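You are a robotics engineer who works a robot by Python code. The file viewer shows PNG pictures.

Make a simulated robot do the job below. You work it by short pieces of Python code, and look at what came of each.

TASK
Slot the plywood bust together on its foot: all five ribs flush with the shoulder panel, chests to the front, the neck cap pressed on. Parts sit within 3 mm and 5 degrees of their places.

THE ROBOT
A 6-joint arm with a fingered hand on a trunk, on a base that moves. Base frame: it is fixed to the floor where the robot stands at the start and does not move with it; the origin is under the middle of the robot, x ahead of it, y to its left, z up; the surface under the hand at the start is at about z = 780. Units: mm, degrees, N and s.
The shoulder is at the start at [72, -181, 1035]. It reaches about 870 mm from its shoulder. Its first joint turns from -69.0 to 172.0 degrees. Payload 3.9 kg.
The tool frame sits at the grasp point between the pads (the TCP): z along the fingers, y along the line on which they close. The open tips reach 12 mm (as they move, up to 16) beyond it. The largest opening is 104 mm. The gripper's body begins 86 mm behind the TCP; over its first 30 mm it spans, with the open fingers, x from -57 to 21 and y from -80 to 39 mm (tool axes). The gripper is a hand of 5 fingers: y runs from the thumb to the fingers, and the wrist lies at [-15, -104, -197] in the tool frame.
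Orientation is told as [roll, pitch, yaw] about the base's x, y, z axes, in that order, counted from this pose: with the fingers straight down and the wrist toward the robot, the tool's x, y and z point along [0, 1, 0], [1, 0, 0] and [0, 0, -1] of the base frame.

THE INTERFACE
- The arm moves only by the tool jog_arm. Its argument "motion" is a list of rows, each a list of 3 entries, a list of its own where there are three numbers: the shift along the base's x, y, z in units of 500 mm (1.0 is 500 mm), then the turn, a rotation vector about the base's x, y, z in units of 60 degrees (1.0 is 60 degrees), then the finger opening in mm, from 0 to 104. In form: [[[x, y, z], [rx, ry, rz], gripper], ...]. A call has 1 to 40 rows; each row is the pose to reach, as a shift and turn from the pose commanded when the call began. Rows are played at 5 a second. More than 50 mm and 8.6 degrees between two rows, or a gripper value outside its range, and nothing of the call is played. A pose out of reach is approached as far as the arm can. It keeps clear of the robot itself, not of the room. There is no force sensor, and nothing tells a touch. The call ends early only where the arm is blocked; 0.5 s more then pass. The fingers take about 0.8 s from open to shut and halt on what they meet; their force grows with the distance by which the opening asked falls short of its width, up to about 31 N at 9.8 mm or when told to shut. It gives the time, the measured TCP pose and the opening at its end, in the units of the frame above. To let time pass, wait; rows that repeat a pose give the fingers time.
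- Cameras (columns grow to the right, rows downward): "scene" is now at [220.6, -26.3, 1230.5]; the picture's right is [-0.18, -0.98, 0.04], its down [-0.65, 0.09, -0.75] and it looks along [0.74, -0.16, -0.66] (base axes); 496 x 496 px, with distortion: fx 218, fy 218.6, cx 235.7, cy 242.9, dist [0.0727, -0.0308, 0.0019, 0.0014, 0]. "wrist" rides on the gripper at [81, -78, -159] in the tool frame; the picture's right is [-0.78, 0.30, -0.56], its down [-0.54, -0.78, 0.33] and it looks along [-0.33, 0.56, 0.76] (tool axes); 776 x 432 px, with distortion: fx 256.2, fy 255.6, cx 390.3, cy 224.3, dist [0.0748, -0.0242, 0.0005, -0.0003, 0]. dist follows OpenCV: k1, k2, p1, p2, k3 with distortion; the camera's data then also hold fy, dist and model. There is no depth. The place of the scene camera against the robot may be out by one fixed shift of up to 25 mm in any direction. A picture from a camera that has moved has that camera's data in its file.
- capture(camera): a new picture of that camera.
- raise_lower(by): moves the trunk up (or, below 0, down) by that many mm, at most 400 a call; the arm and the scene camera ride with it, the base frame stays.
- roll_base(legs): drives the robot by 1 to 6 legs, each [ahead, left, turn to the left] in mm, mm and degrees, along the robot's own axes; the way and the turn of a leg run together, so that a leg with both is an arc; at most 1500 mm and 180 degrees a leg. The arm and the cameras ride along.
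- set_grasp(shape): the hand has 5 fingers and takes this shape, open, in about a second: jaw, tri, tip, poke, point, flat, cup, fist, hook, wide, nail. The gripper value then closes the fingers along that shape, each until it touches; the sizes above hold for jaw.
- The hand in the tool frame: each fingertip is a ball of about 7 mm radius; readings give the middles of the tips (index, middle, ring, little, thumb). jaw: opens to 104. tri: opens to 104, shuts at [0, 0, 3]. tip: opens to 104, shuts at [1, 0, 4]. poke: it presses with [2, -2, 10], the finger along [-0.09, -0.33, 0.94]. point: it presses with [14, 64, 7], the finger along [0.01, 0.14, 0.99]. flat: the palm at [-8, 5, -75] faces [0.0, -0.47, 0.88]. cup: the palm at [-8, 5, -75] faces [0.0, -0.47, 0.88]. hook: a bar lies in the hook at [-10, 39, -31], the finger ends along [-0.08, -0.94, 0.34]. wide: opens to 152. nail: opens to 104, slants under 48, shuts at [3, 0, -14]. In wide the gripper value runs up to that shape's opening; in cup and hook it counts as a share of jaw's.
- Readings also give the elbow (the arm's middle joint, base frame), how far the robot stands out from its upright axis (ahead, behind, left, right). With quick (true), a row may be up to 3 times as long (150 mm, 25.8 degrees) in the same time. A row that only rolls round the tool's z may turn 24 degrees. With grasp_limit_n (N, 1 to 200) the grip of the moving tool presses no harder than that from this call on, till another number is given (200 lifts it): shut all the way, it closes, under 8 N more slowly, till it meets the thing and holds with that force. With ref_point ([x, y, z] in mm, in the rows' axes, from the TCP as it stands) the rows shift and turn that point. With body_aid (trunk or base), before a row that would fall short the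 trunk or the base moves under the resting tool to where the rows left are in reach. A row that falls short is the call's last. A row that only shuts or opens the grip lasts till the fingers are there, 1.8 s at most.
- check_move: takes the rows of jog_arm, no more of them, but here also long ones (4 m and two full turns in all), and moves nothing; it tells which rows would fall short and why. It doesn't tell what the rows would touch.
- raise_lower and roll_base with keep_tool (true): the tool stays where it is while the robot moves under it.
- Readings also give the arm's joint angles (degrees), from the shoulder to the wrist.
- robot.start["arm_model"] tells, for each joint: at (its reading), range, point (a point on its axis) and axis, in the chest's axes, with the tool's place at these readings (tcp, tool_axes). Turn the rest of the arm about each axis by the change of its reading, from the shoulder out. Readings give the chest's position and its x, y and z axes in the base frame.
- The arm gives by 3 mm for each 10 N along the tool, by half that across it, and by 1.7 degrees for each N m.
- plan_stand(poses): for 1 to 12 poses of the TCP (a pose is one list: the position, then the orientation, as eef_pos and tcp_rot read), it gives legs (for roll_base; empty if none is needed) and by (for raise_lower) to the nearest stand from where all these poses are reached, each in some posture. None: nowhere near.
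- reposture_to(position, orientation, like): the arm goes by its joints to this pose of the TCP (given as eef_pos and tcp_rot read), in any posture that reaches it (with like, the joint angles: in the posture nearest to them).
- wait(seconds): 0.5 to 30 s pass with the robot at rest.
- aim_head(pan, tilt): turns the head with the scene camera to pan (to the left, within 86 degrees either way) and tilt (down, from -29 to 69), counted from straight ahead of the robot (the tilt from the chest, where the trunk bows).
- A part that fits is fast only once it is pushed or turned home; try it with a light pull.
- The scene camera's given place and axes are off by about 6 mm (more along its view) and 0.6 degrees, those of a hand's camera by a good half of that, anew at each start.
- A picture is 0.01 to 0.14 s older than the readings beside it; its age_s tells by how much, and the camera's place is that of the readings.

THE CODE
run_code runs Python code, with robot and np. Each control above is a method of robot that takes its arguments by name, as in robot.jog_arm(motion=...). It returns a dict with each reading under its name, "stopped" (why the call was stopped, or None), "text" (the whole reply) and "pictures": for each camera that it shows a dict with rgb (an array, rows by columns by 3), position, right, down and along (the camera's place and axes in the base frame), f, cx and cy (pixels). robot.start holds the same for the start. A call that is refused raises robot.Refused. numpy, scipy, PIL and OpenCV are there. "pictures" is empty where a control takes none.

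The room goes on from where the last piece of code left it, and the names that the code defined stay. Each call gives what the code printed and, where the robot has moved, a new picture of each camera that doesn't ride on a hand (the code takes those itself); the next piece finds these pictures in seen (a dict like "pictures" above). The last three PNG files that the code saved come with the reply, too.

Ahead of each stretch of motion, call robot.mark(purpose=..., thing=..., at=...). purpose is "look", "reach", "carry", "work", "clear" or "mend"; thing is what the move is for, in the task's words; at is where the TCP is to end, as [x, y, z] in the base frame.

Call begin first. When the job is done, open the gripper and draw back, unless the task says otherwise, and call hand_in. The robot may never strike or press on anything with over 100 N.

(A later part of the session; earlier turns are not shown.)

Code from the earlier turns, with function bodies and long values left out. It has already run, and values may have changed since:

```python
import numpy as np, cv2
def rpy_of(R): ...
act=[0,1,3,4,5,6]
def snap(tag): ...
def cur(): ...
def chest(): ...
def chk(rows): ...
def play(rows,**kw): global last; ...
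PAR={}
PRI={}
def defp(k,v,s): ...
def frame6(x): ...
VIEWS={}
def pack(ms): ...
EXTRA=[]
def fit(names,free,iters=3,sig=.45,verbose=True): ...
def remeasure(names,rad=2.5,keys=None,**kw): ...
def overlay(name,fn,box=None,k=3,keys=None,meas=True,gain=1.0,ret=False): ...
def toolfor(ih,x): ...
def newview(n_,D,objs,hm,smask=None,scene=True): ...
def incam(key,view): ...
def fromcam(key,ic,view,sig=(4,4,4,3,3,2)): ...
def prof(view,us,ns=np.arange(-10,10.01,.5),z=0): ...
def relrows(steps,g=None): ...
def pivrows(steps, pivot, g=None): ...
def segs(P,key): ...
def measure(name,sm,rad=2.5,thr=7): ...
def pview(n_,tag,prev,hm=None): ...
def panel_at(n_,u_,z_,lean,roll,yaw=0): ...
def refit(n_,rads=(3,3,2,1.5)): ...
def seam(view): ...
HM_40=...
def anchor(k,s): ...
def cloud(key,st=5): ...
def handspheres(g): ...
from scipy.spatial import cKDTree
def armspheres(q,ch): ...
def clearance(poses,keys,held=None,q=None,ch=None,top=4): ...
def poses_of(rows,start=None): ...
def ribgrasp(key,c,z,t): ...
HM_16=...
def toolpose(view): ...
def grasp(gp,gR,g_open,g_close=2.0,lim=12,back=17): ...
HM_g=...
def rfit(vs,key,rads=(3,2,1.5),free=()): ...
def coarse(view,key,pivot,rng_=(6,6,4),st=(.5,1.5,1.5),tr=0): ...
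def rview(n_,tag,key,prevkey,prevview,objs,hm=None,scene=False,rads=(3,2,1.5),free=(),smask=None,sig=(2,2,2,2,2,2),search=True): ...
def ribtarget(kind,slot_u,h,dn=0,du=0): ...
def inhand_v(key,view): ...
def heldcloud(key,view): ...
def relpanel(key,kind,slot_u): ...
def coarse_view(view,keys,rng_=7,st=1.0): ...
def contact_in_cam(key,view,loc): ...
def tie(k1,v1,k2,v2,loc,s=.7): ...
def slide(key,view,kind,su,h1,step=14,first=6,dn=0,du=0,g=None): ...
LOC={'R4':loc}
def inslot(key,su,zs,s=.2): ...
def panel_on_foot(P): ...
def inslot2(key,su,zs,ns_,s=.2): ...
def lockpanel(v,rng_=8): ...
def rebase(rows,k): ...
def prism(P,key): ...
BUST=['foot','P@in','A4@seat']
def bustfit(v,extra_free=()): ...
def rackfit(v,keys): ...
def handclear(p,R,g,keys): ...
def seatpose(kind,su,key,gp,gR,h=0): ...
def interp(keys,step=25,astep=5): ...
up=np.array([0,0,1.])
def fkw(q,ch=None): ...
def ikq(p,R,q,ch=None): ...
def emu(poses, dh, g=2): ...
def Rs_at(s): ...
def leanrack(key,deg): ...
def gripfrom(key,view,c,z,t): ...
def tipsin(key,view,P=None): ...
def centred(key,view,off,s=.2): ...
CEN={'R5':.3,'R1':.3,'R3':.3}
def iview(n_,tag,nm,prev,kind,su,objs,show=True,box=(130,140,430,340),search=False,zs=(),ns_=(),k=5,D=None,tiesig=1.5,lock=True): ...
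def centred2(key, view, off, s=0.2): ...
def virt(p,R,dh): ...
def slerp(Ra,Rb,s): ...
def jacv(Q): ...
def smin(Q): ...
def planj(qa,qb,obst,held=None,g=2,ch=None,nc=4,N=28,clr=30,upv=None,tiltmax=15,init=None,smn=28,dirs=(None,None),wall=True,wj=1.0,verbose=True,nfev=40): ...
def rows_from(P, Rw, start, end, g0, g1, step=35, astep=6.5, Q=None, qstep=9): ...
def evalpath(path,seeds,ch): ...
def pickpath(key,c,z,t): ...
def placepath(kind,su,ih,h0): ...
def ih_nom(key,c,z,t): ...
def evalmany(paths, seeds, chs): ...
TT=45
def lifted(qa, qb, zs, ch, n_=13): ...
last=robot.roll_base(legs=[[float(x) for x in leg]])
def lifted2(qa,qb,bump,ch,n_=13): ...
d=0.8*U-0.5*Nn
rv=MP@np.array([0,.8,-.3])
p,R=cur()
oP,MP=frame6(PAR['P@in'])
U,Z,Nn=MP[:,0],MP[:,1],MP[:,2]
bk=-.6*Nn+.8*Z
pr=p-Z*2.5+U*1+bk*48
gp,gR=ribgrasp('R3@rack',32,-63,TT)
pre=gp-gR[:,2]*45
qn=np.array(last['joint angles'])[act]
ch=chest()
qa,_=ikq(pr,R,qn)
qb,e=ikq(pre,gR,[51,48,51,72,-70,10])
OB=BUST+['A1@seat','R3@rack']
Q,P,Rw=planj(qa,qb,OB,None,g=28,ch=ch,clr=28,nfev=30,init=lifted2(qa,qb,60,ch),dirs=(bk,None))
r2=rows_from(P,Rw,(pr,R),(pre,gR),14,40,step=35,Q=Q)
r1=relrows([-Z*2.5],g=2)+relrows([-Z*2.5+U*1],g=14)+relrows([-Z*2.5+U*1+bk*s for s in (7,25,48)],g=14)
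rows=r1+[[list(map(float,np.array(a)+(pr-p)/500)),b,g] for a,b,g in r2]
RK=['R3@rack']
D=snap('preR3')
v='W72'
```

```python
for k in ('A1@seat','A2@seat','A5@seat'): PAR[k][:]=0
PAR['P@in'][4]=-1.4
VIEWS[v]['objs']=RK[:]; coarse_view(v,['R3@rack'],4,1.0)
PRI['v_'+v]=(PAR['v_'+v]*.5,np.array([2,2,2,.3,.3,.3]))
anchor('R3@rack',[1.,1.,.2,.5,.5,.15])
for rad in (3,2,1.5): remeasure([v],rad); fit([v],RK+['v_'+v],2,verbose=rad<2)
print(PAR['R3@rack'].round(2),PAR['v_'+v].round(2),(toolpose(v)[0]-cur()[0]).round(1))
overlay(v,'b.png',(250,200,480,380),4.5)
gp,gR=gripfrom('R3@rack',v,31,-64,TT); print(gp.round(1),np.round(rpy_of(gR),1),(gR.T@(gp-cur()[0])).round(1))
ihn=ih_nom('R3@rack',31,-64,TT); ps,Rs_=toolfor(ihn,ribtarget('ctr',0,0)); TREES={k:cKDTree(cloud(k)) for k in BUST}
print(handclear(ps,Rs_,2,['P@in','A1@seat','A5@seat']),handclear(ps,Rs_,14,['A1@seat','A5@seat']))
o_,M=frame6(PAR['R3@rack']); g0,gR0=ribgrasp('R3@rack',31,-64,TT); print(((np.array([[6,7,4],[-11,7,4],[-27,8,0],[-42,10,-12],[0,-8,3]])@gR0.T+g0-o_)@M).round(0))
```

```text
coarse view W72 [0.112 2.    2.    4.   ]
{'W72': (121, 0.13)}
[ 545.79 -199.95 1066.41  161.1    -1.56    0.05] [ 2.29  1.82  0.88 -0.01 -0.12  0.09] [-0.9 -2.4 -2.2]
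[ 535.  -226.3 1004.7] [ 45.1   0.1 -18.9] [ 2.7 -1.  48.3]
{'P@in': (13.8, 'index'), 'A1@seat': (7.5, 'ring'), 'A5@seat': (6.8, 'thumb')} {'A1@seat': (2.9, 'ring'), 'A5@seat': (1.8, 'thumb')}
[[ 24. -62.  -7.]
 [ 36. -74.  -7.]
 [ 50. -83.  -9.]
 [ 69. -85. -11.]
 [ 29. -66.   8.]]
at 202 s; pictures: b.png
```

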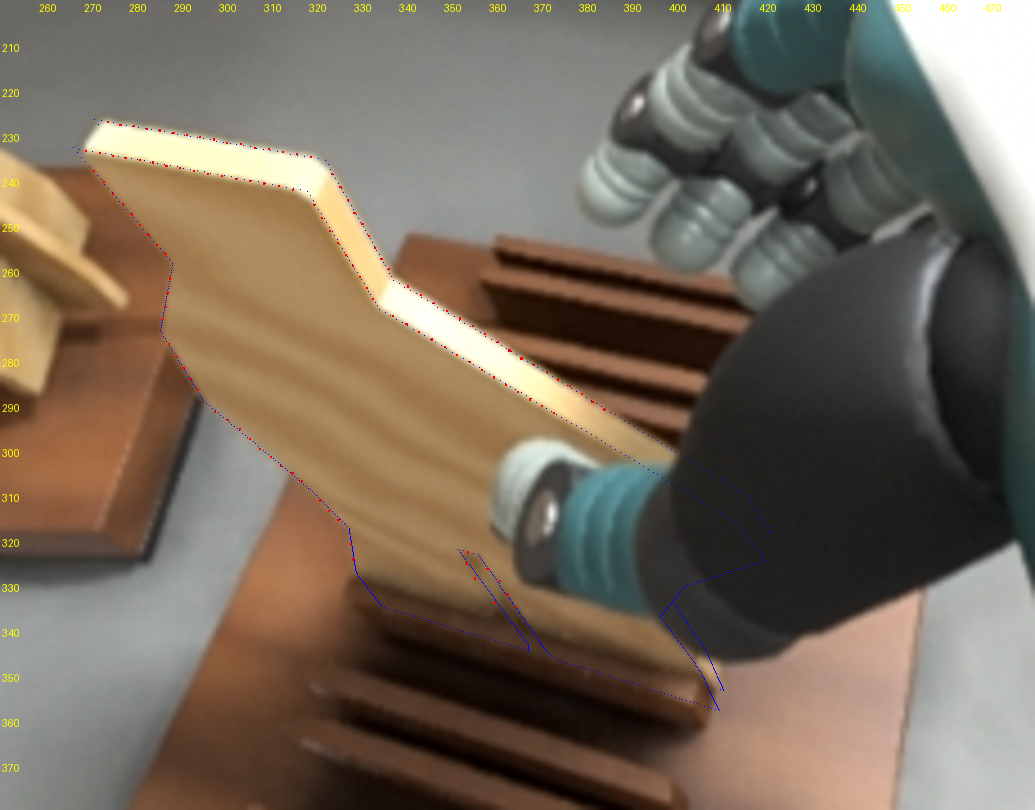

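```python
gp,gR=gripfrom('R3@rack',v,30,-66,TT)
ok=grasp(gp,gR,22)
D=snap('gripR3'); LOC['R3']=[30,-68,0]
defp('R3@73',PAR['R3@rack'].copy(),[3,3,3,2,2,2]); newview(73,D,['R3@73'],HM_g,scene=False); PAR['v_W73'][:]=PAR['v_W72']; PRI['v_W73']=(PAR['v_W72'].copy(),np.array([1.]*3+[.1]*3))
o_,M=frame6(PAR['R3@73']); coarse('W73','R3@73',o_+M@np.array([0,-280,0]),(2,1.5,1),(.2,1.5,.5))
EXTRA[:]=[centred2('R3@73','W73',.3,.5)]; rfit(['W73'],'R3@73',(2.5,2,1.5),[]); EXTRA[:]=[]
overlay('W73','a.png',(260,160,500,420),3.5)
```

```text
{'stopped': None, 'time': 203.2, 'eef_pos': [534.6, -236.1, 1012.5], 'tcp_rot': [45.3, -0.2, -19.0], 'finger_gap': 24.7, 'joint angles': [43.6, 47.4, 0.0, 59.5, 72.5, -66.2, 15.1], 'robot x, y, heading': [-116.9, 220.9, 5.4], 'chest position': [-138.4, 215.1, 1251.3], 'head pan, tilt': [-33.0, 36.0], 'trunk travel left (down, up)': [-356.0, 101.0]}
left [ 0.5 -2.9 14.3]
{'stopped': None, 'time': 205.6, 'eef_pos': [532.8, -225.2, 1002.4], 'tcp_rot': [45.0, -0.1, -18.7], 'finger_gap': 0.1, 'joint angles': [41.0, 46.8, 0.0, 62.3, 72.1, -64.9, 16.6], 'robot x, y, heading': [-116.9, 220.9, 5.4], 'chest position': [-138.6, 214.9, 1251.2], 'head pan, tilt': [-33.0, 36.0], 'trunk travel left (down, up)': [-356.0, 101.0]}
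[[4.9, 8.6, 4.1], [-11.1, 7.6, 2.9], [-26.8, 6.6, 1.0], [-44.1, 7.2, -12.2], [0.7, -8.0, 4.0]] [0.8 2.4 0.3]
coarse [0.074 0.8   0.    0.5  ]
{'W73': (140, 0.15)}
R3@73 [ 543.29 -196.35 1066.47  161.08   -0.53    0.39] [1.01 0.99 1.01 0.15 0.11 0.12] v [ 2.29  1.82  0.88 -0.01 -0.12  0.09]
tips in part [[26.4, -65.8, -8.6], [38.6, -76.3, -7.7], [51.0, -86.2, -6.9], [72.5, -89.1, -7.6], [29.5, -68.9, 8.0]]
at 206 s; pictures: scene, a.png
```

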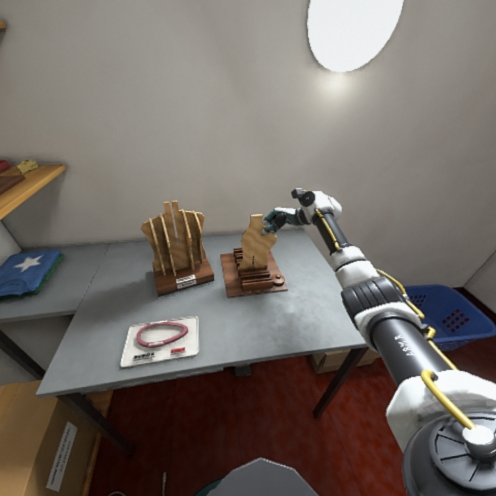

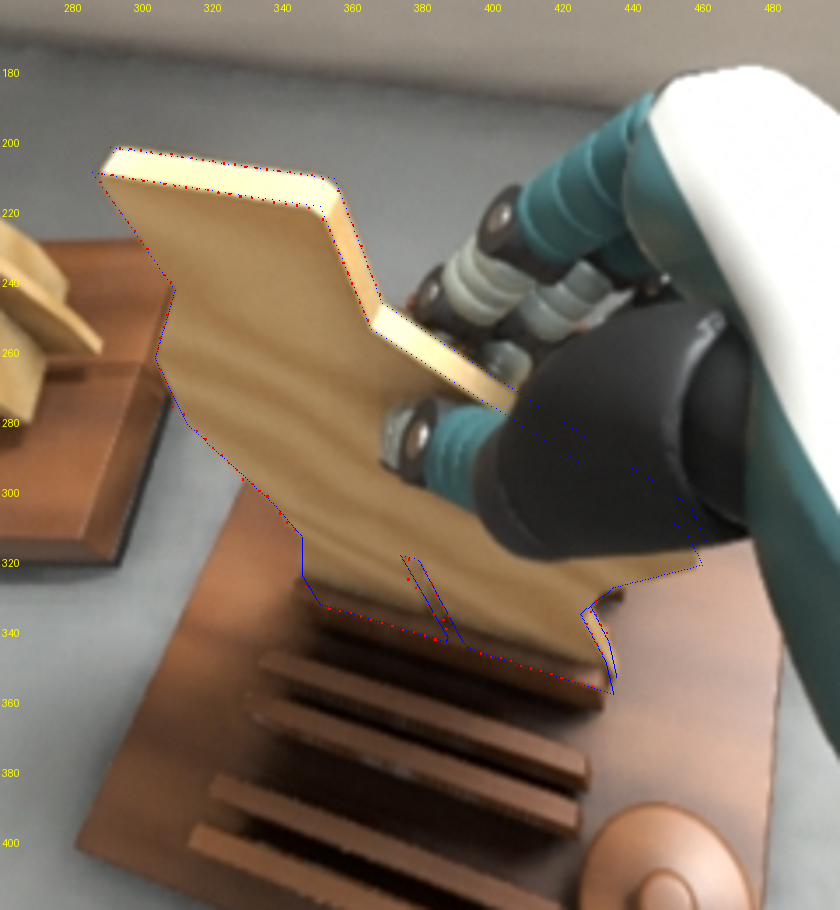

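```python
ih=inhand_v('R3@73','W73'); ph,Rh=toolfor(ih,ribtarget('ctr',0,298))
robot.mark(purpose='carry',thing='centre rib',at=[round(float(x)) for x in ph])
rows=relrows([up*s for s in (4,14,32,54,70)])
chk(rows); play(rows)
D=snap('liftR3')
key='R3@74'; newview(74,D,[key],HM_g,scene=False); PRI['v_W74']=(np.zeros(6),np.array([.3]*3+[.05]*3))
fromcam(key,incam('R3@73','W73'),'W74',(3,3,3,5,5,5))
coarse('W74',key,cur()[0]+cur()[1][:,2]*3,(9,9,4.5))
EXTRA[:]=[tie('R3@73','W73',key,'W74',LOC['R3'],1.5),centred2(key,'W74',.3,.25)]; rfit(['W74'],key,(3,2,1.5),[]); EXTRA[:]=[]
overlay('W74','b.png',(260,160,500,420),3.5)
```

```text
rows 5 min margin 43.3 max dq 2.1 err 0.0 end [ 47.  48.  65.  70. -72.  22.]
every row is in reach
{'stopped': None, 'time': 207.1, 'eef_pos': [535.1, -226.5, 1070.5], 'tcp_rot': [45.0, 0.0, -19.0], 'finger_gap': 0.1, 'joint angles': [46.3, 48.8, 0.0, 66.2, 69.7, -71.4, 22.9], 'robot x, y, heading': [-116.9, 220.9, 5.4], 'chest position': [-138.2, 215.0, 1251.2], 'head pan, tilt': [-33.0, 36.0], 'trunk travel left (down, up)': [-356.0, 101.0]}
coarse [ 0.073 -4.    -3.     3.   ]
{'W74': (155, 0.47)}
R3@74 [ 554.2  -192.96 1131.78  159.76   -5.03    3.53] [0.4  0.35 0.4  0.12 0.07 0.08] v [ 0.  0. -0.  0. -0. -0.]
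tips in part [[26.8, -62.2, -8.1], [39.3, -73.3, -7.9], [53.0, -83.8, -8.8], [71.7, -86.5, -8.0], [32.2, -66.6, 7.0]]
at 207 s; pictures: scene, b.png
```

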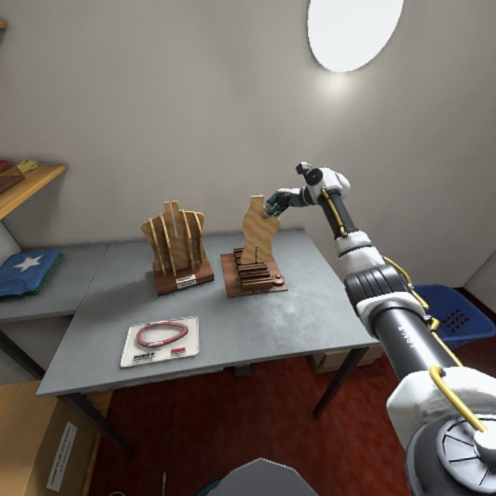

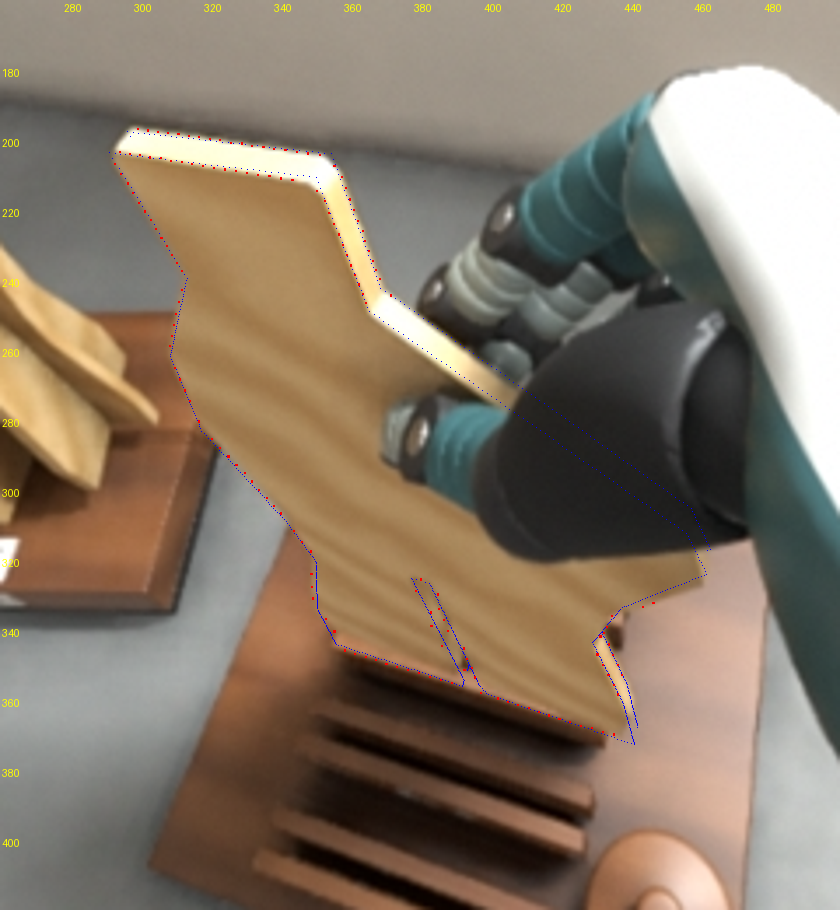

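```python
EXTRA[:]=[tie('R3@73','W73',key,'W74',LOC['R3'],2.5),centred2(key,'W74',.3,.7)]; rfit(['W74'],key,(3,3,2,2,1.5),[]); EXTRA[:]=[]
overlay('W74','b.png',(260,160,500,420),3.5)
ih=inhand_v('R3@74','W74'); held=heldcloud('R3@74','W74'); ph,Rh=toolfor(ih,ribtarget('ctr',0,300)); print(ph.round(1),np.round(rpy_of(Rh),1))
qn=np.array(last['joint angles'])[act]; ch=chest(); qb,e=ikq(ph,Rh,[90,-13,32,-59,-85,111]); print(qb.round(0),e)
ini=lifted(qn,qb,[0,.55,.95,1.05,1.05,1],ch)
Q,P,Rw=planj(qn,qb,BUST,held,upv=ih[1][:,1],tiltmax=15,dirs=(up,None),clr=28,nfev=30,init=ini)
for i in range(0,120,17): print(Q[i].round(0),P[i].round(0),np.round(rpy_of(Rw[i])),smin(Q[i]).round(0))
rows=rows_from(P,Rw,cur(),(ph,Rh),2,2,step=32,Q=Q); chk(rows); clearance(poses_of(rows),BUST,held,top=6)
```

```text
{'W74': (159, 0.24)}
R3@74 [ 551.77 -194.13 1134.16  158.9    -4.52    3.19] [0.4  0.35 0.41 0.11 0.08 0.09] v [-0. -0.  0.  0.  0. -0.]
tips in part [[25.0, -64.2, -10.0], [37.6, -75.2, -9.9], [51.4, -85.6, -10.9], [70.1, -88.2, -10.4], [30.7, -68.4, 5.0]]
[ 629.6   61.5 1352.8] [ 49.4  -4.6 -93.6]
[ 92. -12.  32. -55. -88. 111.] 2.896419792341245e-13
cost 566 len 456 clear 20 smin 48 margin 11
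[ 46.  49.  66.  70. -71.  23.] [ 532. -223. 1074.] [ 45.  -0. -19.] [-52.]
[ 54.  45.  71.  54. -82.  38.] [ 540. -212. 1131.] [ 42.   5. -27.] [-59.]
[ 63.  37.  73.  37. -90.  50.] [ 559. -183. 1187.] [ 40.   7. -37.] [-68.]
[ 72.  26.  71.  17. -96.  58.] [ 578. -145. 1244.] [ 40.   8. -49.] [-78.]
[ 80.  15.  65.  -3. -98.  67.] [ 593. -101. 1296.] [ 40.   7. -60.] [-84.]
[ 87.   5.  56. -22. -97.  77.] [ 604.  -51. 1338.] [ 40.   5. -72.] [-80.]
[ 91.  -5.  45. -39. -93.  91.] [ 616.    3. 1363.] [ 43.   0. -83.] [-66.]
[ 92. -12.  32. -55. -88. 111.] [ 630.   62. 1353.] [ 49.  -5. -94.] [-48.]
rows 17 min margin 10.7 max dq 8.6 err 0.0 end [ 92. -12.  32. -55. -88. 111.]
every row is in reach
joint margin 11 [('P@in', (20.5, 'held', 16)), ('A2@seat', (27.7, 'held', 9)), ('A1@seat', (39.0, 'held', 10)), ('A5@seat', (68.0, 'held', 16)), ('table', (83.6, 'held', 0)), ('A4@seat', (99.3, 'held', 16))] q [ 92. -12.  32. -55. -88. 111.]
at 207 s; pictures: scene, b.png
```

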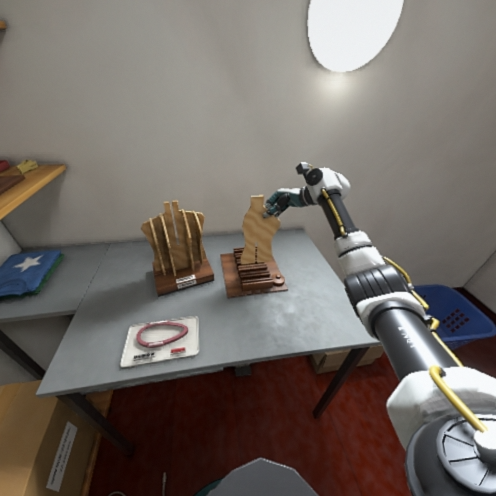

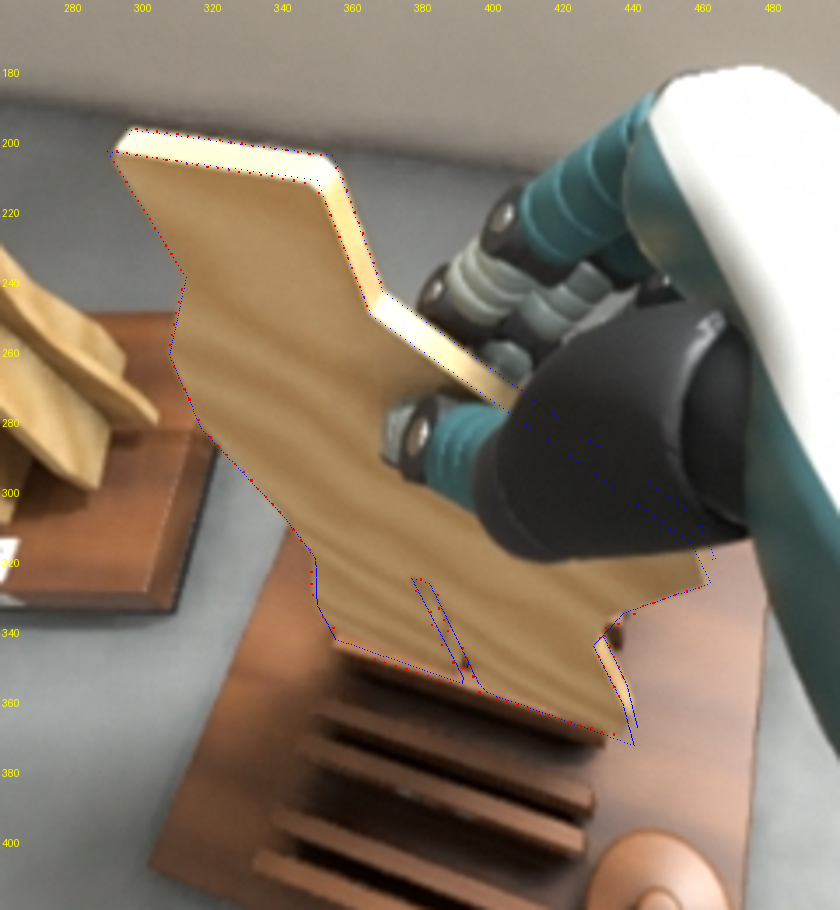

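```python
CEN['R3']=-1.3
play(rows)
iview(75,'hovR3','R3',74,'ctr',0,BUST,search=True,box=(270,180,500,432),k=4.2)
```

```text
{'stopped': None, 'time': 210.9, 'eef_pos': [628.6, 62.8, 1357.0], 'tcp_rot': [49.4, -4.6, -93.2], 'finger_gap': 0.1, 'joint angles': [91.9, -12.6, 0.0, 33.1, -55.1, -88.9, 109.9], 'robot x, y, heading': [-116.9, 220.9, 5.4], 'chest position': [-136.2, 217.5, 1252.3], 'head pan, tilt': [-33.0, 36.0], 'trunk travel left (down, up)': [-356.0, 101.0]}
coarse view W75 [ 0.114  1.31  -1.35  -4.01 ]
coarse [0.072 1.    0.5   0.5  ]
{'W75': (302, 0.22)}
R3@75 [ 660.3    61.18 1421.08   83.91    0.95   -1.06] [0.95 0.91 0.86 0.2  0.1  0.11] v [ 0.15 -0.36 -0.37 -0.08 -0.07  0.03]
P@in [674.2   59.63 839.15  -5.6   -1.02   0.08]
foot [674.8   59.35  -5.65 819.74]
tips in part [[23.8, -59.6, -9.4], [38.0, -72.6, -9.6], [51.8, -83.1, -10.7], [69.2, -85.8, -9.9], [30.8, -65.9, 6.1]]
bottom u -4.1 n -3.5 z 302.1 | top u 1.0 n -3.6  above seat 302.3 | rot about u,z,n [-0.  -0.5 -1. ]
at 211 s; pictures: scene, b.png
```

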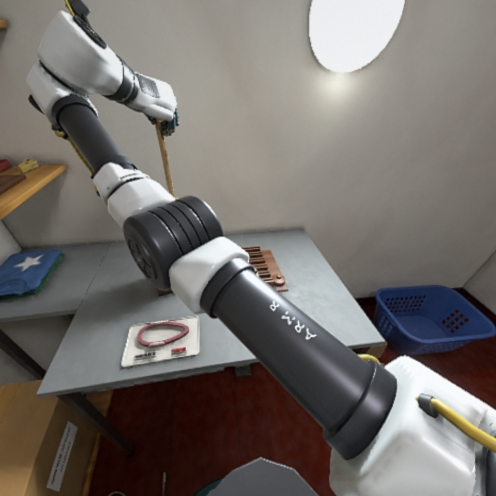

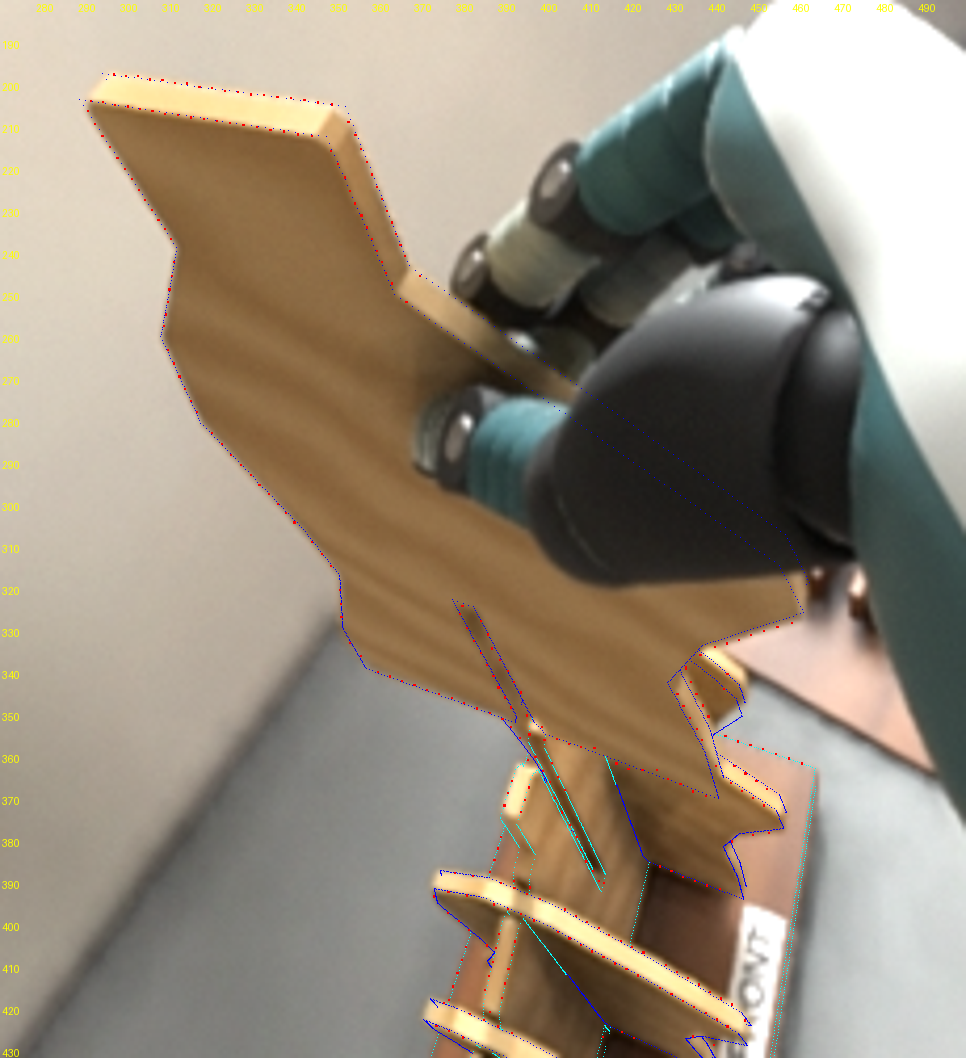

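```python
rows=slide('R3@75','W75','ctr',0,258,step=10,first=12)
chk(rows); play(rows)
iview(76,'inR3','R3',75,'ctr',0,BUST,search=True,box=(270,180,500,432),k=4.2)
```

```text
bottom u -4.1 n -3.5 z 302.1 | top u 1.0 n -3.6  above seat 302.3 | rot about u,z,n [-0.  -0.5 -1. ]
rows 9 min margin 10.7 max dq 1.4 err 0.0 end [ 84. -12.  40. -55. -88. 110.]
every row is in reach
{'stopped': None, 'time': 213.2, 'eef_pos': [631.8, 63.8, 1311.9], 'tcp_rot': [49.4, -3.5, -93.0], 'finger_gap': 0.1, 'joint angles': [84.3, -12.7, 0.0, 40.7, -55.3, -88.3, 109.7], 'robot x, y, heading': [-116.9, 220.9, 5.4], 'chest position': [-136.3, 217.3, 1252.3], 'head pan, tilt': [-33.0, 36.0], 'trunk travel left (down, up)': [-356.0, 101.0]}
coarse view W76 [ 0.103 -1.35   1.31   1.31 ]
coarse [ 0.074 -1.    -1.     0.5  ]
{'W76': (334, 0.24)}
R3@76 [ 658.51   60.41 1379.67   83.14   -0.47   -1.43] [0.93 0.89 0.76 0.19 0.1  0.12] v [-0.19 -0.59 -1.08 -0.02  0.03  0.06]
P@in [673.9   59.26 839.14  -5.54  -1.33   0.06]
foot [674.81  59.3   -5.71 819.72]
tips in part [[20.5, -63.7, -8.0], [32.6, -76.0, -8.9], [47.2, -85.9, -10.1], [64.6, -88.4, -9.7], [26.4, -68.9, 7.1]]
bottom u 2.1 n -2.3 z 260.7 | top u 0.2 n -2.9  above seat 260.9 | rot about u,z,n [-0.1 -1.3  0.4]
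at 213 s; pictures: scene, b.png
```

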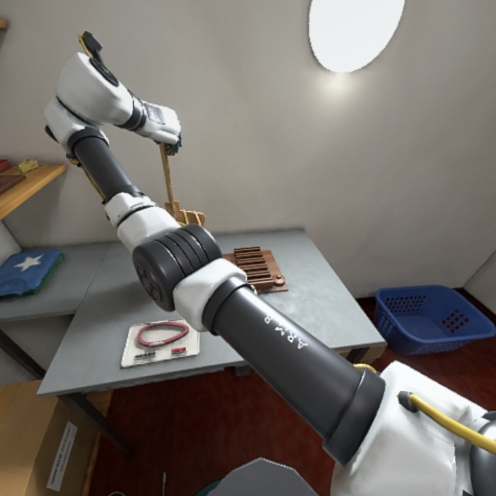

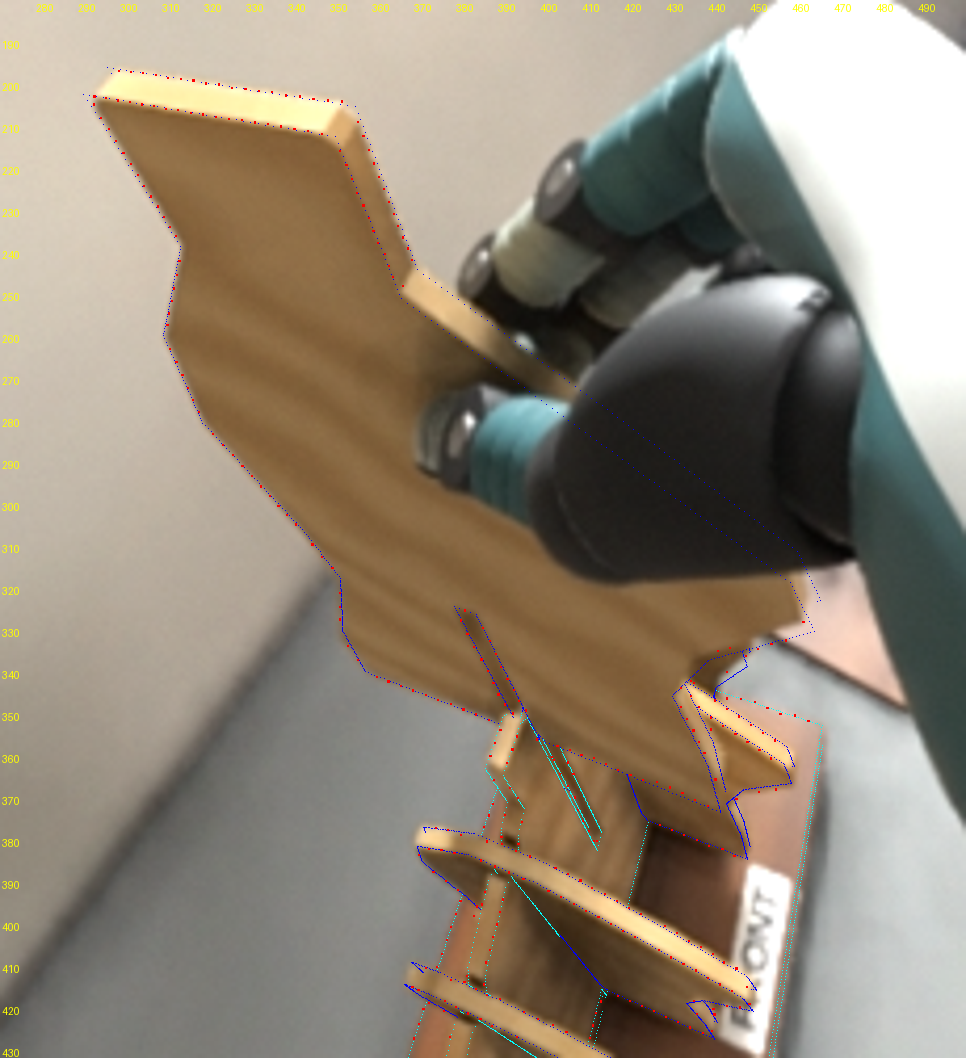

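```python
D76=dict(W=VIEWS['W76']['p'],r=VIEWS['W76']['r'])
iview(76,'inR3','R3',75,'ctr',0,BUST,search=True,box=(270,180,500,432),k=4.2,D=D76,tiesig=.25)
```

```text
coarse view W76 [ 0.106 -0.02   5.3    6.63 ]
coarse [ 0.074 -1.    -1.     0.5  ]
{'W76': (334, 0.24)}
R3@76 [ 660.46   58.31 1377.49   83.33   -0.72   -1.31] [0.92 0.87 0.74 0.19 0.1  0.11] v [-0.18 -0.54 -1.02 -0.02  0.02  0.05]
P@in [673.9   59.23 839.17  -5.55  -1.33   0.06]
foot [674.82  59.26  -5.75 819.7 ]
tips in part [[22.5, -61.5, -6.3], [34.6, -73.9, -7.3], [49.1, -83.8, -8.5], [66.6, -86.3, -8.0], [28.3, -66.8, 8.7]]
bottom u 1.5 n -0.8 z 258.5 | top u -1.6 n -0.8  above seat 258.7 | rot about u,z,n [ 0.  -1.1  0.6]
at 213 s; pictures: b.png
```

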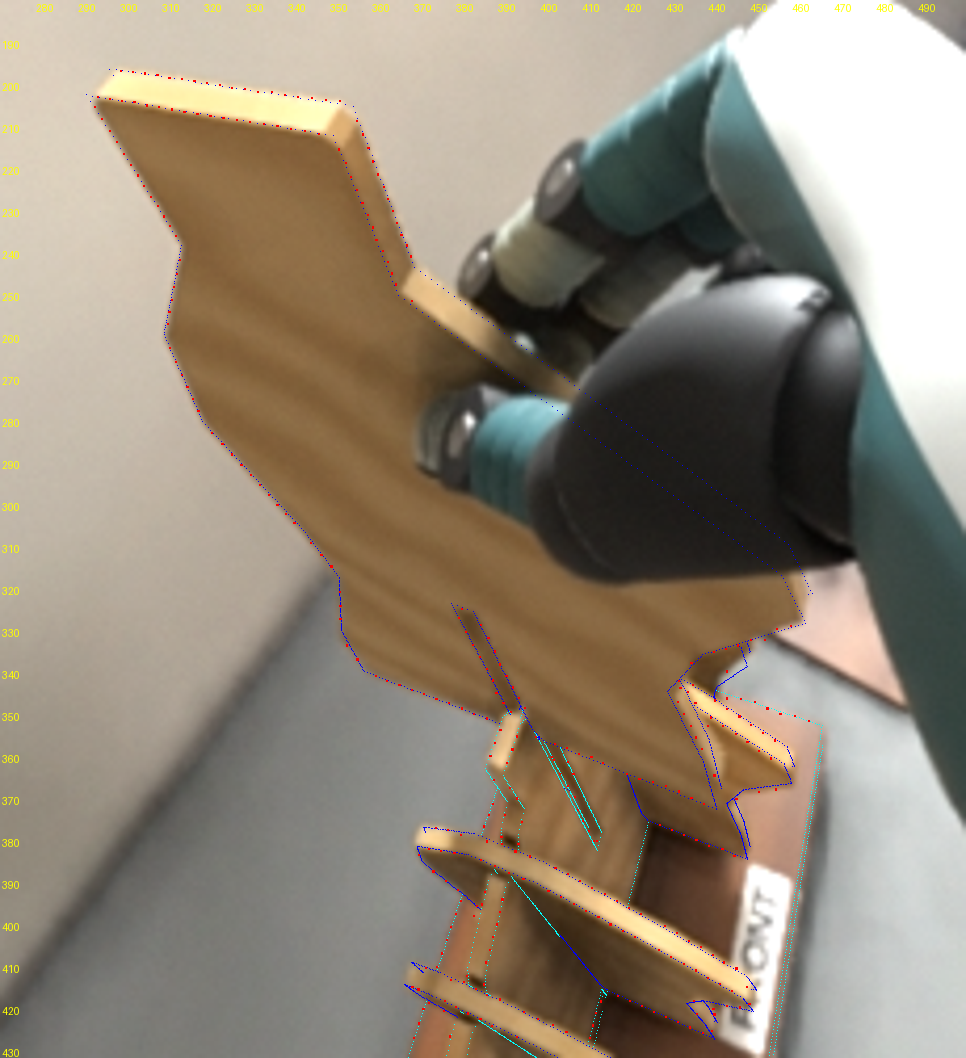

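```python
rows=slide('R3@76','W76','ctr',0,188,step=16,first=8,dn=0.3,du=-.3)
chk(rows); play(rows)
iview(77,'midR3','R3',76,'ctr',0,BUST,search=True,box=(270,180,500,432),k=4.2,tiesig=.4)
```

```text
bottom u 1.5 n -0.8 z 258.5 | top u -1.6 n -0.8  above seat 258.7 | rot about u,z,n [ 0.  -1.1  0.6]
rows 8 min margin 10.1 max dq 2.3 err 0.0 end [ 74. -13.  48. -57. -85. 110.]
every row is in reach
{'stopped': None, 'time': 215.3, 'eef_pos': [634.2, 61.7, 1238.8], 'tcp_rot': [49.5, -4.0, -92.0], 'finger_gap': 0.1, 'joint angles': [73.3, -13.1, 0.0, 48.6, -57.3, -84.7, 110.4], 'robot x, y, heading': [-116.9, 220.9, 5.4], 'chest position': [-136.3, 217.3, 1252.3], 'head pan, tilt': [-33.0, 36.0], 'trunk travel left (down, up)': [-356.0, 101.0]}
coarse view W77 [ 0.108  1.31  -2.68  -2.68 ]
coarse [ 0.075 -0.5    0.5    0.5  ]
{'W77': (332, 0.24)}
R3@77 [ 663.36   59.4  1303.49   85.12   -0.1    -1.23] [0.89 0.85 0.67 0.2  0.11 0.13] v [-0.   -1.27 -1.39 -0.15 -0.08  0.02]
P@in [674.25  59.27 839.04  -5.54  -1.31   0.07]
foot [674.89  59.27  -5.71 819.67]
tips in part [[23.1, -59.7, -8.9], [35.5, -72.3, -11.2], [49.6, -82.1, -10.7], [68.4, -86.0, -10.6], [28.6, -65.0, 6.2]]
bottom u -0.1 n -0.6 z 184.6 | top u -0.4 n -0.2  above seat 184.8 | rot about u,z,n [0.1 0.7 0.1]
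at 215 s; pictures: scene, b.png
```

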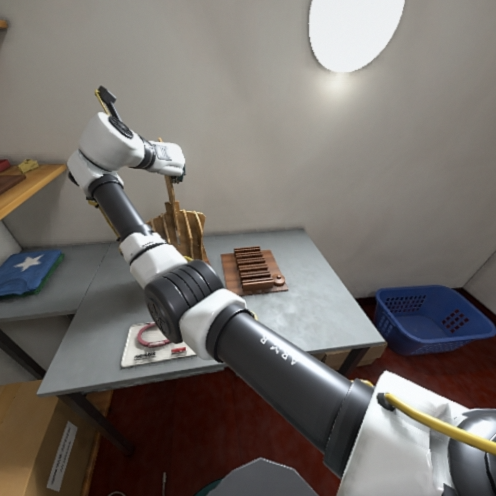

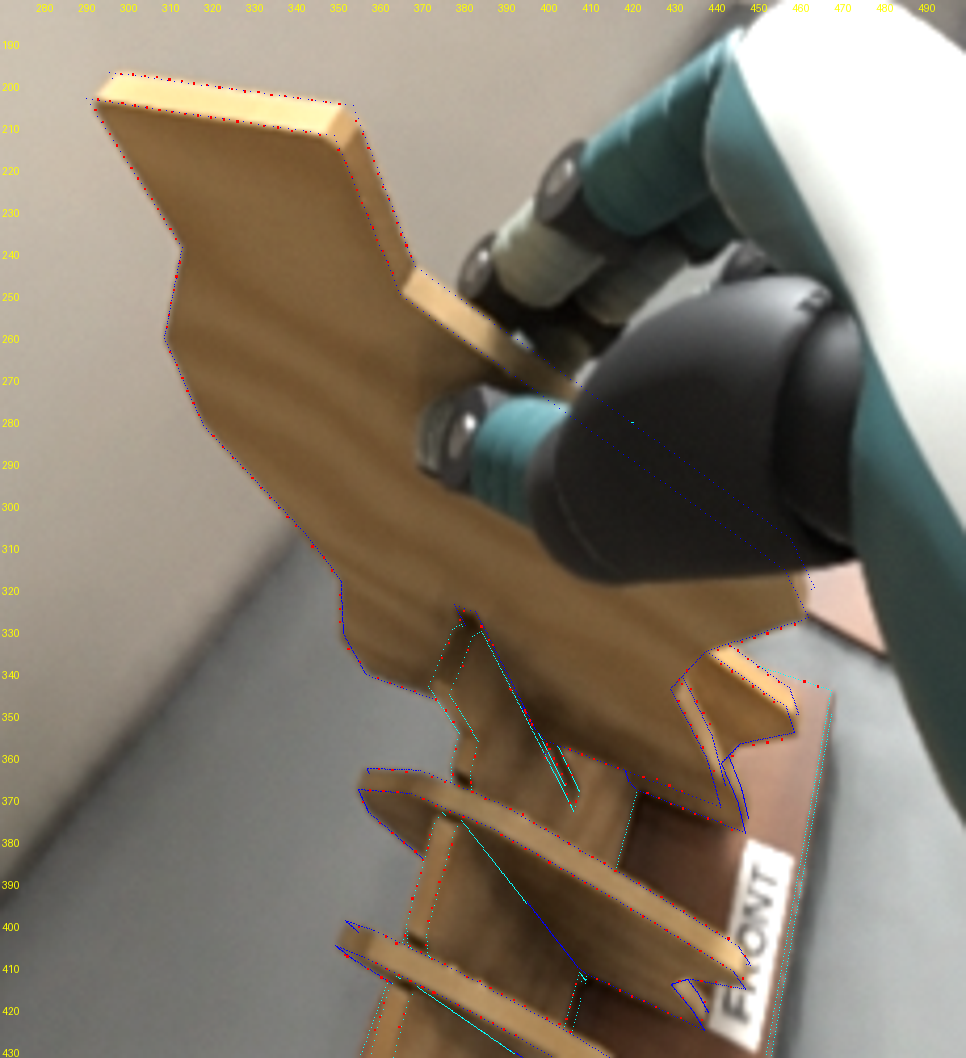

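```python
oP,MP=frame6(PAR['P@in']); U,Z,Nn=MP[:,0],MP[:,1],MP[:,2]
d=0.3*U+0.3*Nn
rows=relrows([d-Z*s for s in (4,10,19,31,45,59,69,74)])
chk(rows); play(rows)
iview(78,'engR3','R3',77,'ctr',0,BUST,search=True,box=(270,180,500,432),k=4.2,tiesig=.6,zs=(-115,-175))
```

```text
rows 8 min margin 10.1 max dq 1.6 err 0.0 end [ 65. -13.  51. -59. -80. 115.]
every row is in reach
{'stopped': None, 'time': 217.3, 'eef_pos': [636.9, 64.3, 1166.2], 'tcp_rot': [49.5, -4.1, -91.9], 'finger_gap': 0.1, 'joint angles': [65.2, -13.3, 0.0, 50.4, -59.3, -80.3, 115.0], 'robot x, y, heading': [-116.9, 220.9, 5.4], 'chest position': [-136.4, 217.3, 1252.3], 'head pan, tilt': [-33.0, 36.0], 'trunk travel left (down, up)': [-356.0, 101.0]}
coarse view W78 [ 0.094 -0.02   2.64   2.64 ]
coarse [ 0.077  0.    -1.     0.5  ]
{'W78': (362, 0.24)}
R3@78 [ 666.02   60.51 1231.51   83.27    0.24   -1.09] [0.85 0.81 0.6  0.2  0.12 0.14] v [-0.05  0.38  0.44 -0.05 -0.02  0.  ]
P@in [674.14  59.16 839.5   -5.55  -1.24   0.11]
foot [674.86  59.24  -5.69 819.68]
tips in part [[22.2, -63.0, -7.2], [34.4, -75.5, -8.6], [48.6, -85.4, -9.7], [67.1, -88.4, -8.1], [28.2, -68.2, 7.7]]
bottom u -0.5 n -0.5 z 112.1 | top u 1.3 n 0.3  above seat 112.3 | rot about u,z,n [ 0.2 -1.2 -0.4]
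at 217 s; pictures: scene, b.png
```

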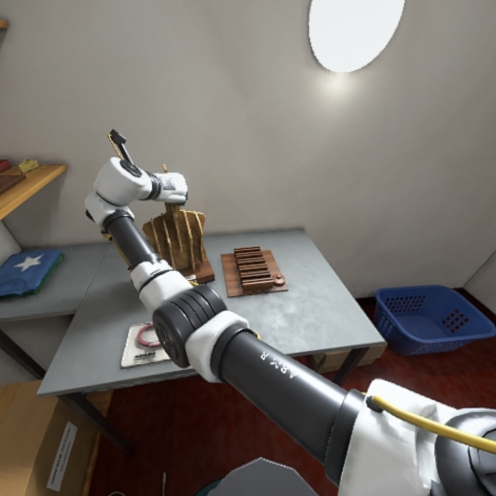

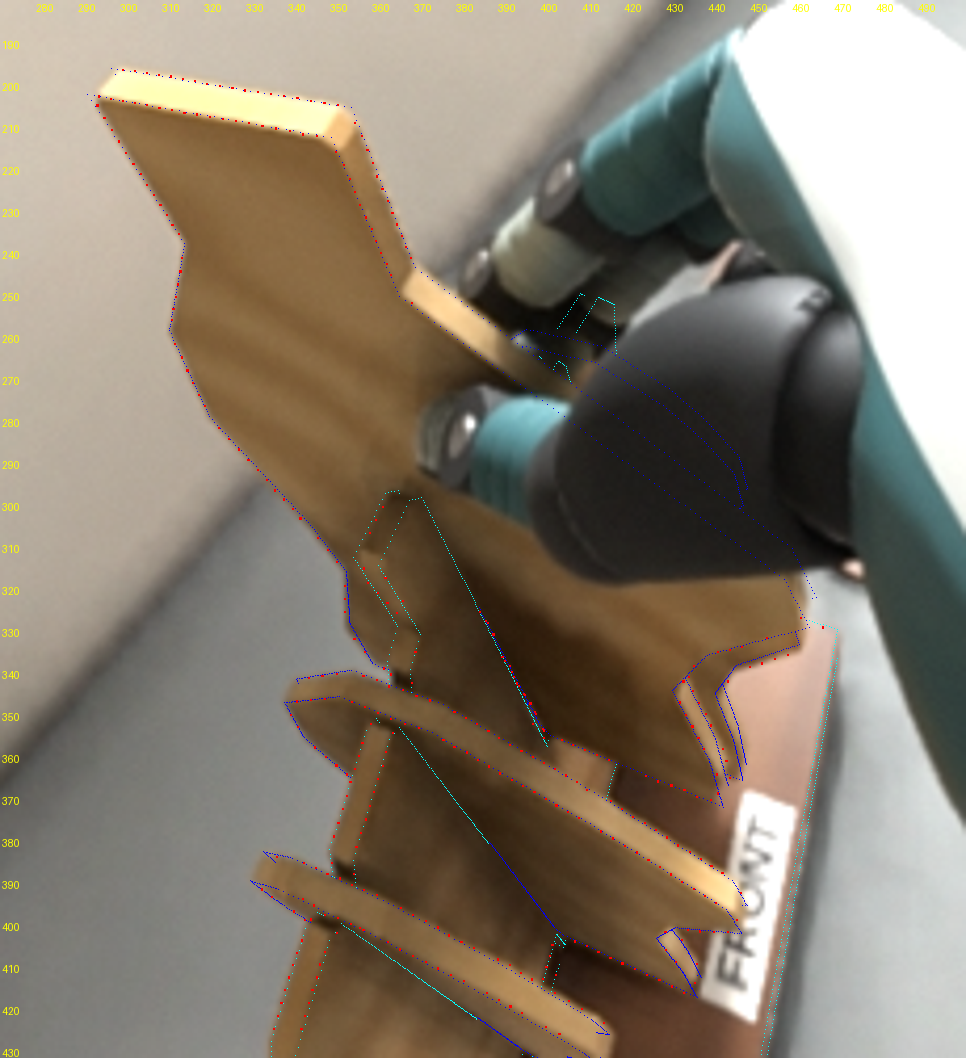

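```python
oP,MP=frame6(PAR['P@in']); U,Z,Nn=MP[:,0],MP[:,1],MP[:,2]
d=-1.0*U+0.2*Nn
rows=relrows([d-Z*s for s in (4,10,17,26,38,51,61,67)])
chk(rows); play(rows)
iview(79,'lowR3','R3',78,'ctr',0,BUST,search=True,box=(270,170,500,432),k=4.0,tiesig=.6,zs=(-50,-175),ns_=(-250,))
```

```text
rows 8 min margin 10.0 max dq 1.2 err 0.0 end [ 59. -13.  49. -61. -75. 121.]
every row is in reach
{'stopped': None, 'time': 219.2, 'eef_pos': [637.1, 62.0, 1098.6], 'tcp_rot': [49.5, -4.0, -91.9], 'finger_gap': 0.1, 'joint angles': [58.4, -12.8, 0.0, 50.3, -61.0, -75.7, 120.3], 'robot x, y, heading': [-116.9, 220.9, 5.4], 'chest position': [-136.5, 217.5, 1252.3], 'head pan, tilt': [-33.0, 36.0], 'trunk travel left (down, up)': [-356.0, 101.0]}
coarse view W79 [ 0.083  1.31  -1.35  -0.02 ]
coarse [ 0.077 -0.5    0.5    0.5  ]
{'W79': (384, 0.23)}
R3@79 [ 665.46   59.77 1163.98   84.74   -0.     -1.52] [0.81 0.77 0.54 0.2  0.14 0.15] v [ 0.32 -0.06  0.46 -0.13 -0.07  0.07]
P@in [674.2   59.4  839.41  -5.69  -1.29   0.11]
foot [674.89  59.33  -5.7  819.69]
tips in part [[21.7, -61.9, -8.6], [34.6, -75.0, -10.3], [49.0, -84.8, -11.1], [67.1, -87.7, -9.9], [27.3, -68.3, 6.8]]
bottom u -0.3 n -0.3 z 44.7 | top u 0.1 n -1.4  above seat 44.9 | rot about u,z,n [-0.2  0.4 -0.1]
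at 219 s; pictures: scene, b.png
```

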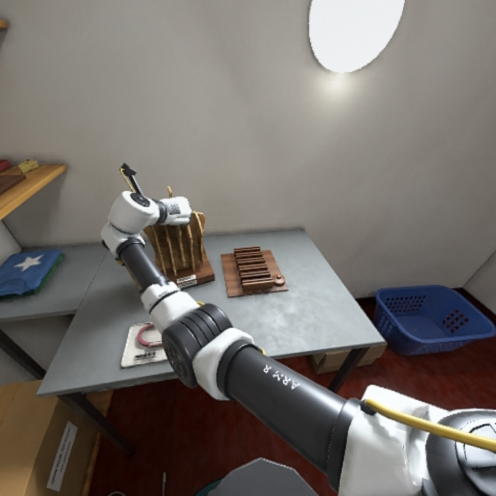

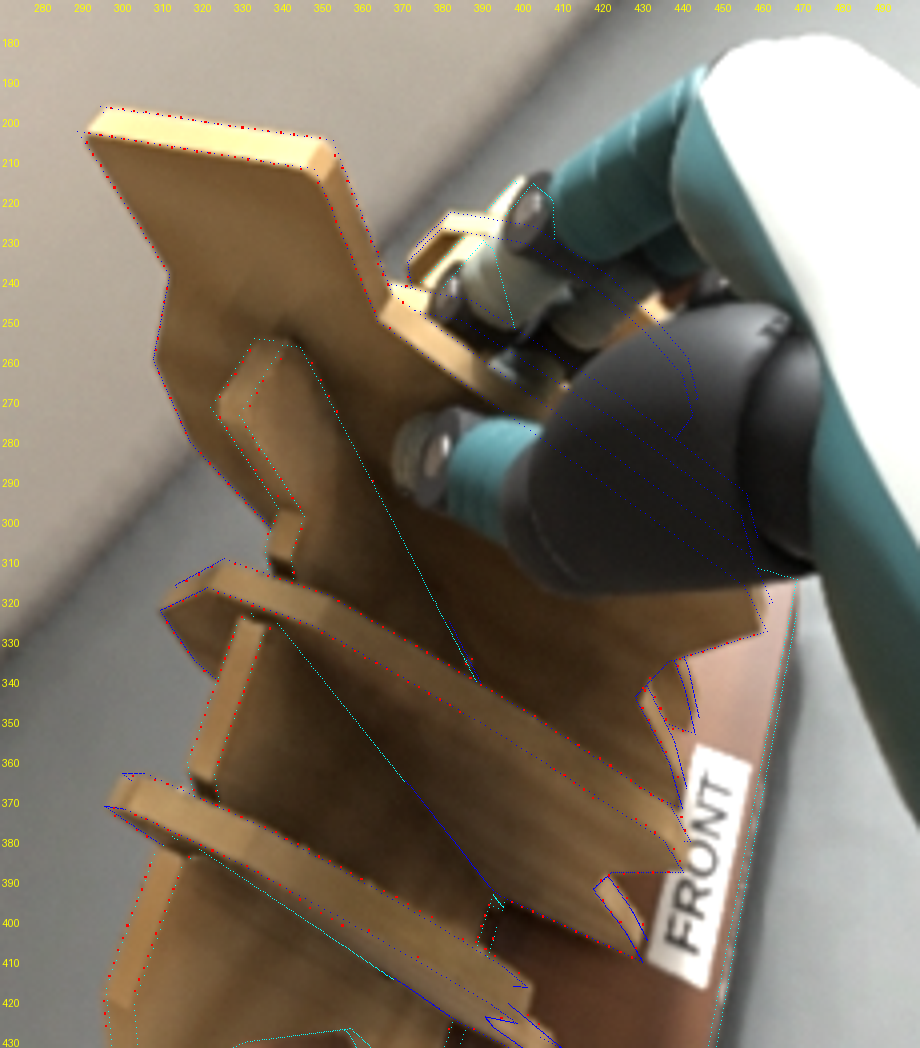

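```python
oP,MP=frame6(PAR['P@in']); U,Z,Nn=MP[:,0],MP[:,1],MP[:,2]
d=0.3*Nn
rows=relrows([d-Z*s for s in (5,15,26,36,42,46)])
chk(rows); clearance(poses_of(rows,toolpose('W79')),['P@in','A1@seat','A5@seat']); play(rows)
iview(80,'seatR3','R3',79,'ctr',0,BUST,search=True,box=(240,150,500,432),k=3.8,tiesig=.8,zs=(-20,-175),ns_=(-190,-270))
```

```text
rows 6 min margin 10.5 max dq 1.2 err 0.0 end [ 55. -12.  47. -62. -72. 126.]
every row is in reach
joint margin 11 [('A1@seat', (5.5, 'ring', 5)), ('A5@seat', (8.9, 'thumb', 5)), ('P@in', (13.8, 'index', 2)), ('table', (241.2, 'little', 5))] q [ 55. -12.  47. -62. -72. 126.]
{'stopped': None, 'time': 220.7, 'eef_pos': [638.4, 61.9, 1055.8], 'tcp_rot': [49.5, -4.0, -91.9], 'finger_gap': 0.1, 'joint angles': [55.8, -12.4, 0.0, 46.7, -62.5, -72.3, 125.5], 'robot x, y, heading': [-116.9, 220.9, 5.4], 'chest position': [-136.6, 217.3, 1252.3], 'head pan, tilt': [-33.0, 36.0], 'trunk travel left (down, up)': [-356.0, 101.0]}
coarse view W80 [ 0.102 -0.02   1.31  -0.02 ]
coarse [ 0.079  0.5   -1.     0.5  ]
{'W80': (527, 0.27)}
R3@80 [ 669.58   59.59 1120.73   83.56    0.09   -0.86] [0.79 0.72 0.51 0.2  0.14 0.15] v [ 0.05  0.83  0.9   0.03 -0.    0.02]
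P@in [674.16  59.03 839.63  -5.91  -1.24   0.08]
foot [674.86  59.32  -5.71 819.71]
tips in part [[22.6, -62.8, -8.1], [36.0, -76.0, -10.0], [48.9, -85.1, -10.7], [68.3, -89.1, -10.3], [29.2, -68.4, 7.0]]
bottom u -0.4 n -0.4 z 1.1 | top u 0.5 n 1.5  above seat 1.3 | rot about u,z,n [ 0.4 -0.5 -0.2]
at 221 s; pictures: scene, b.png
```

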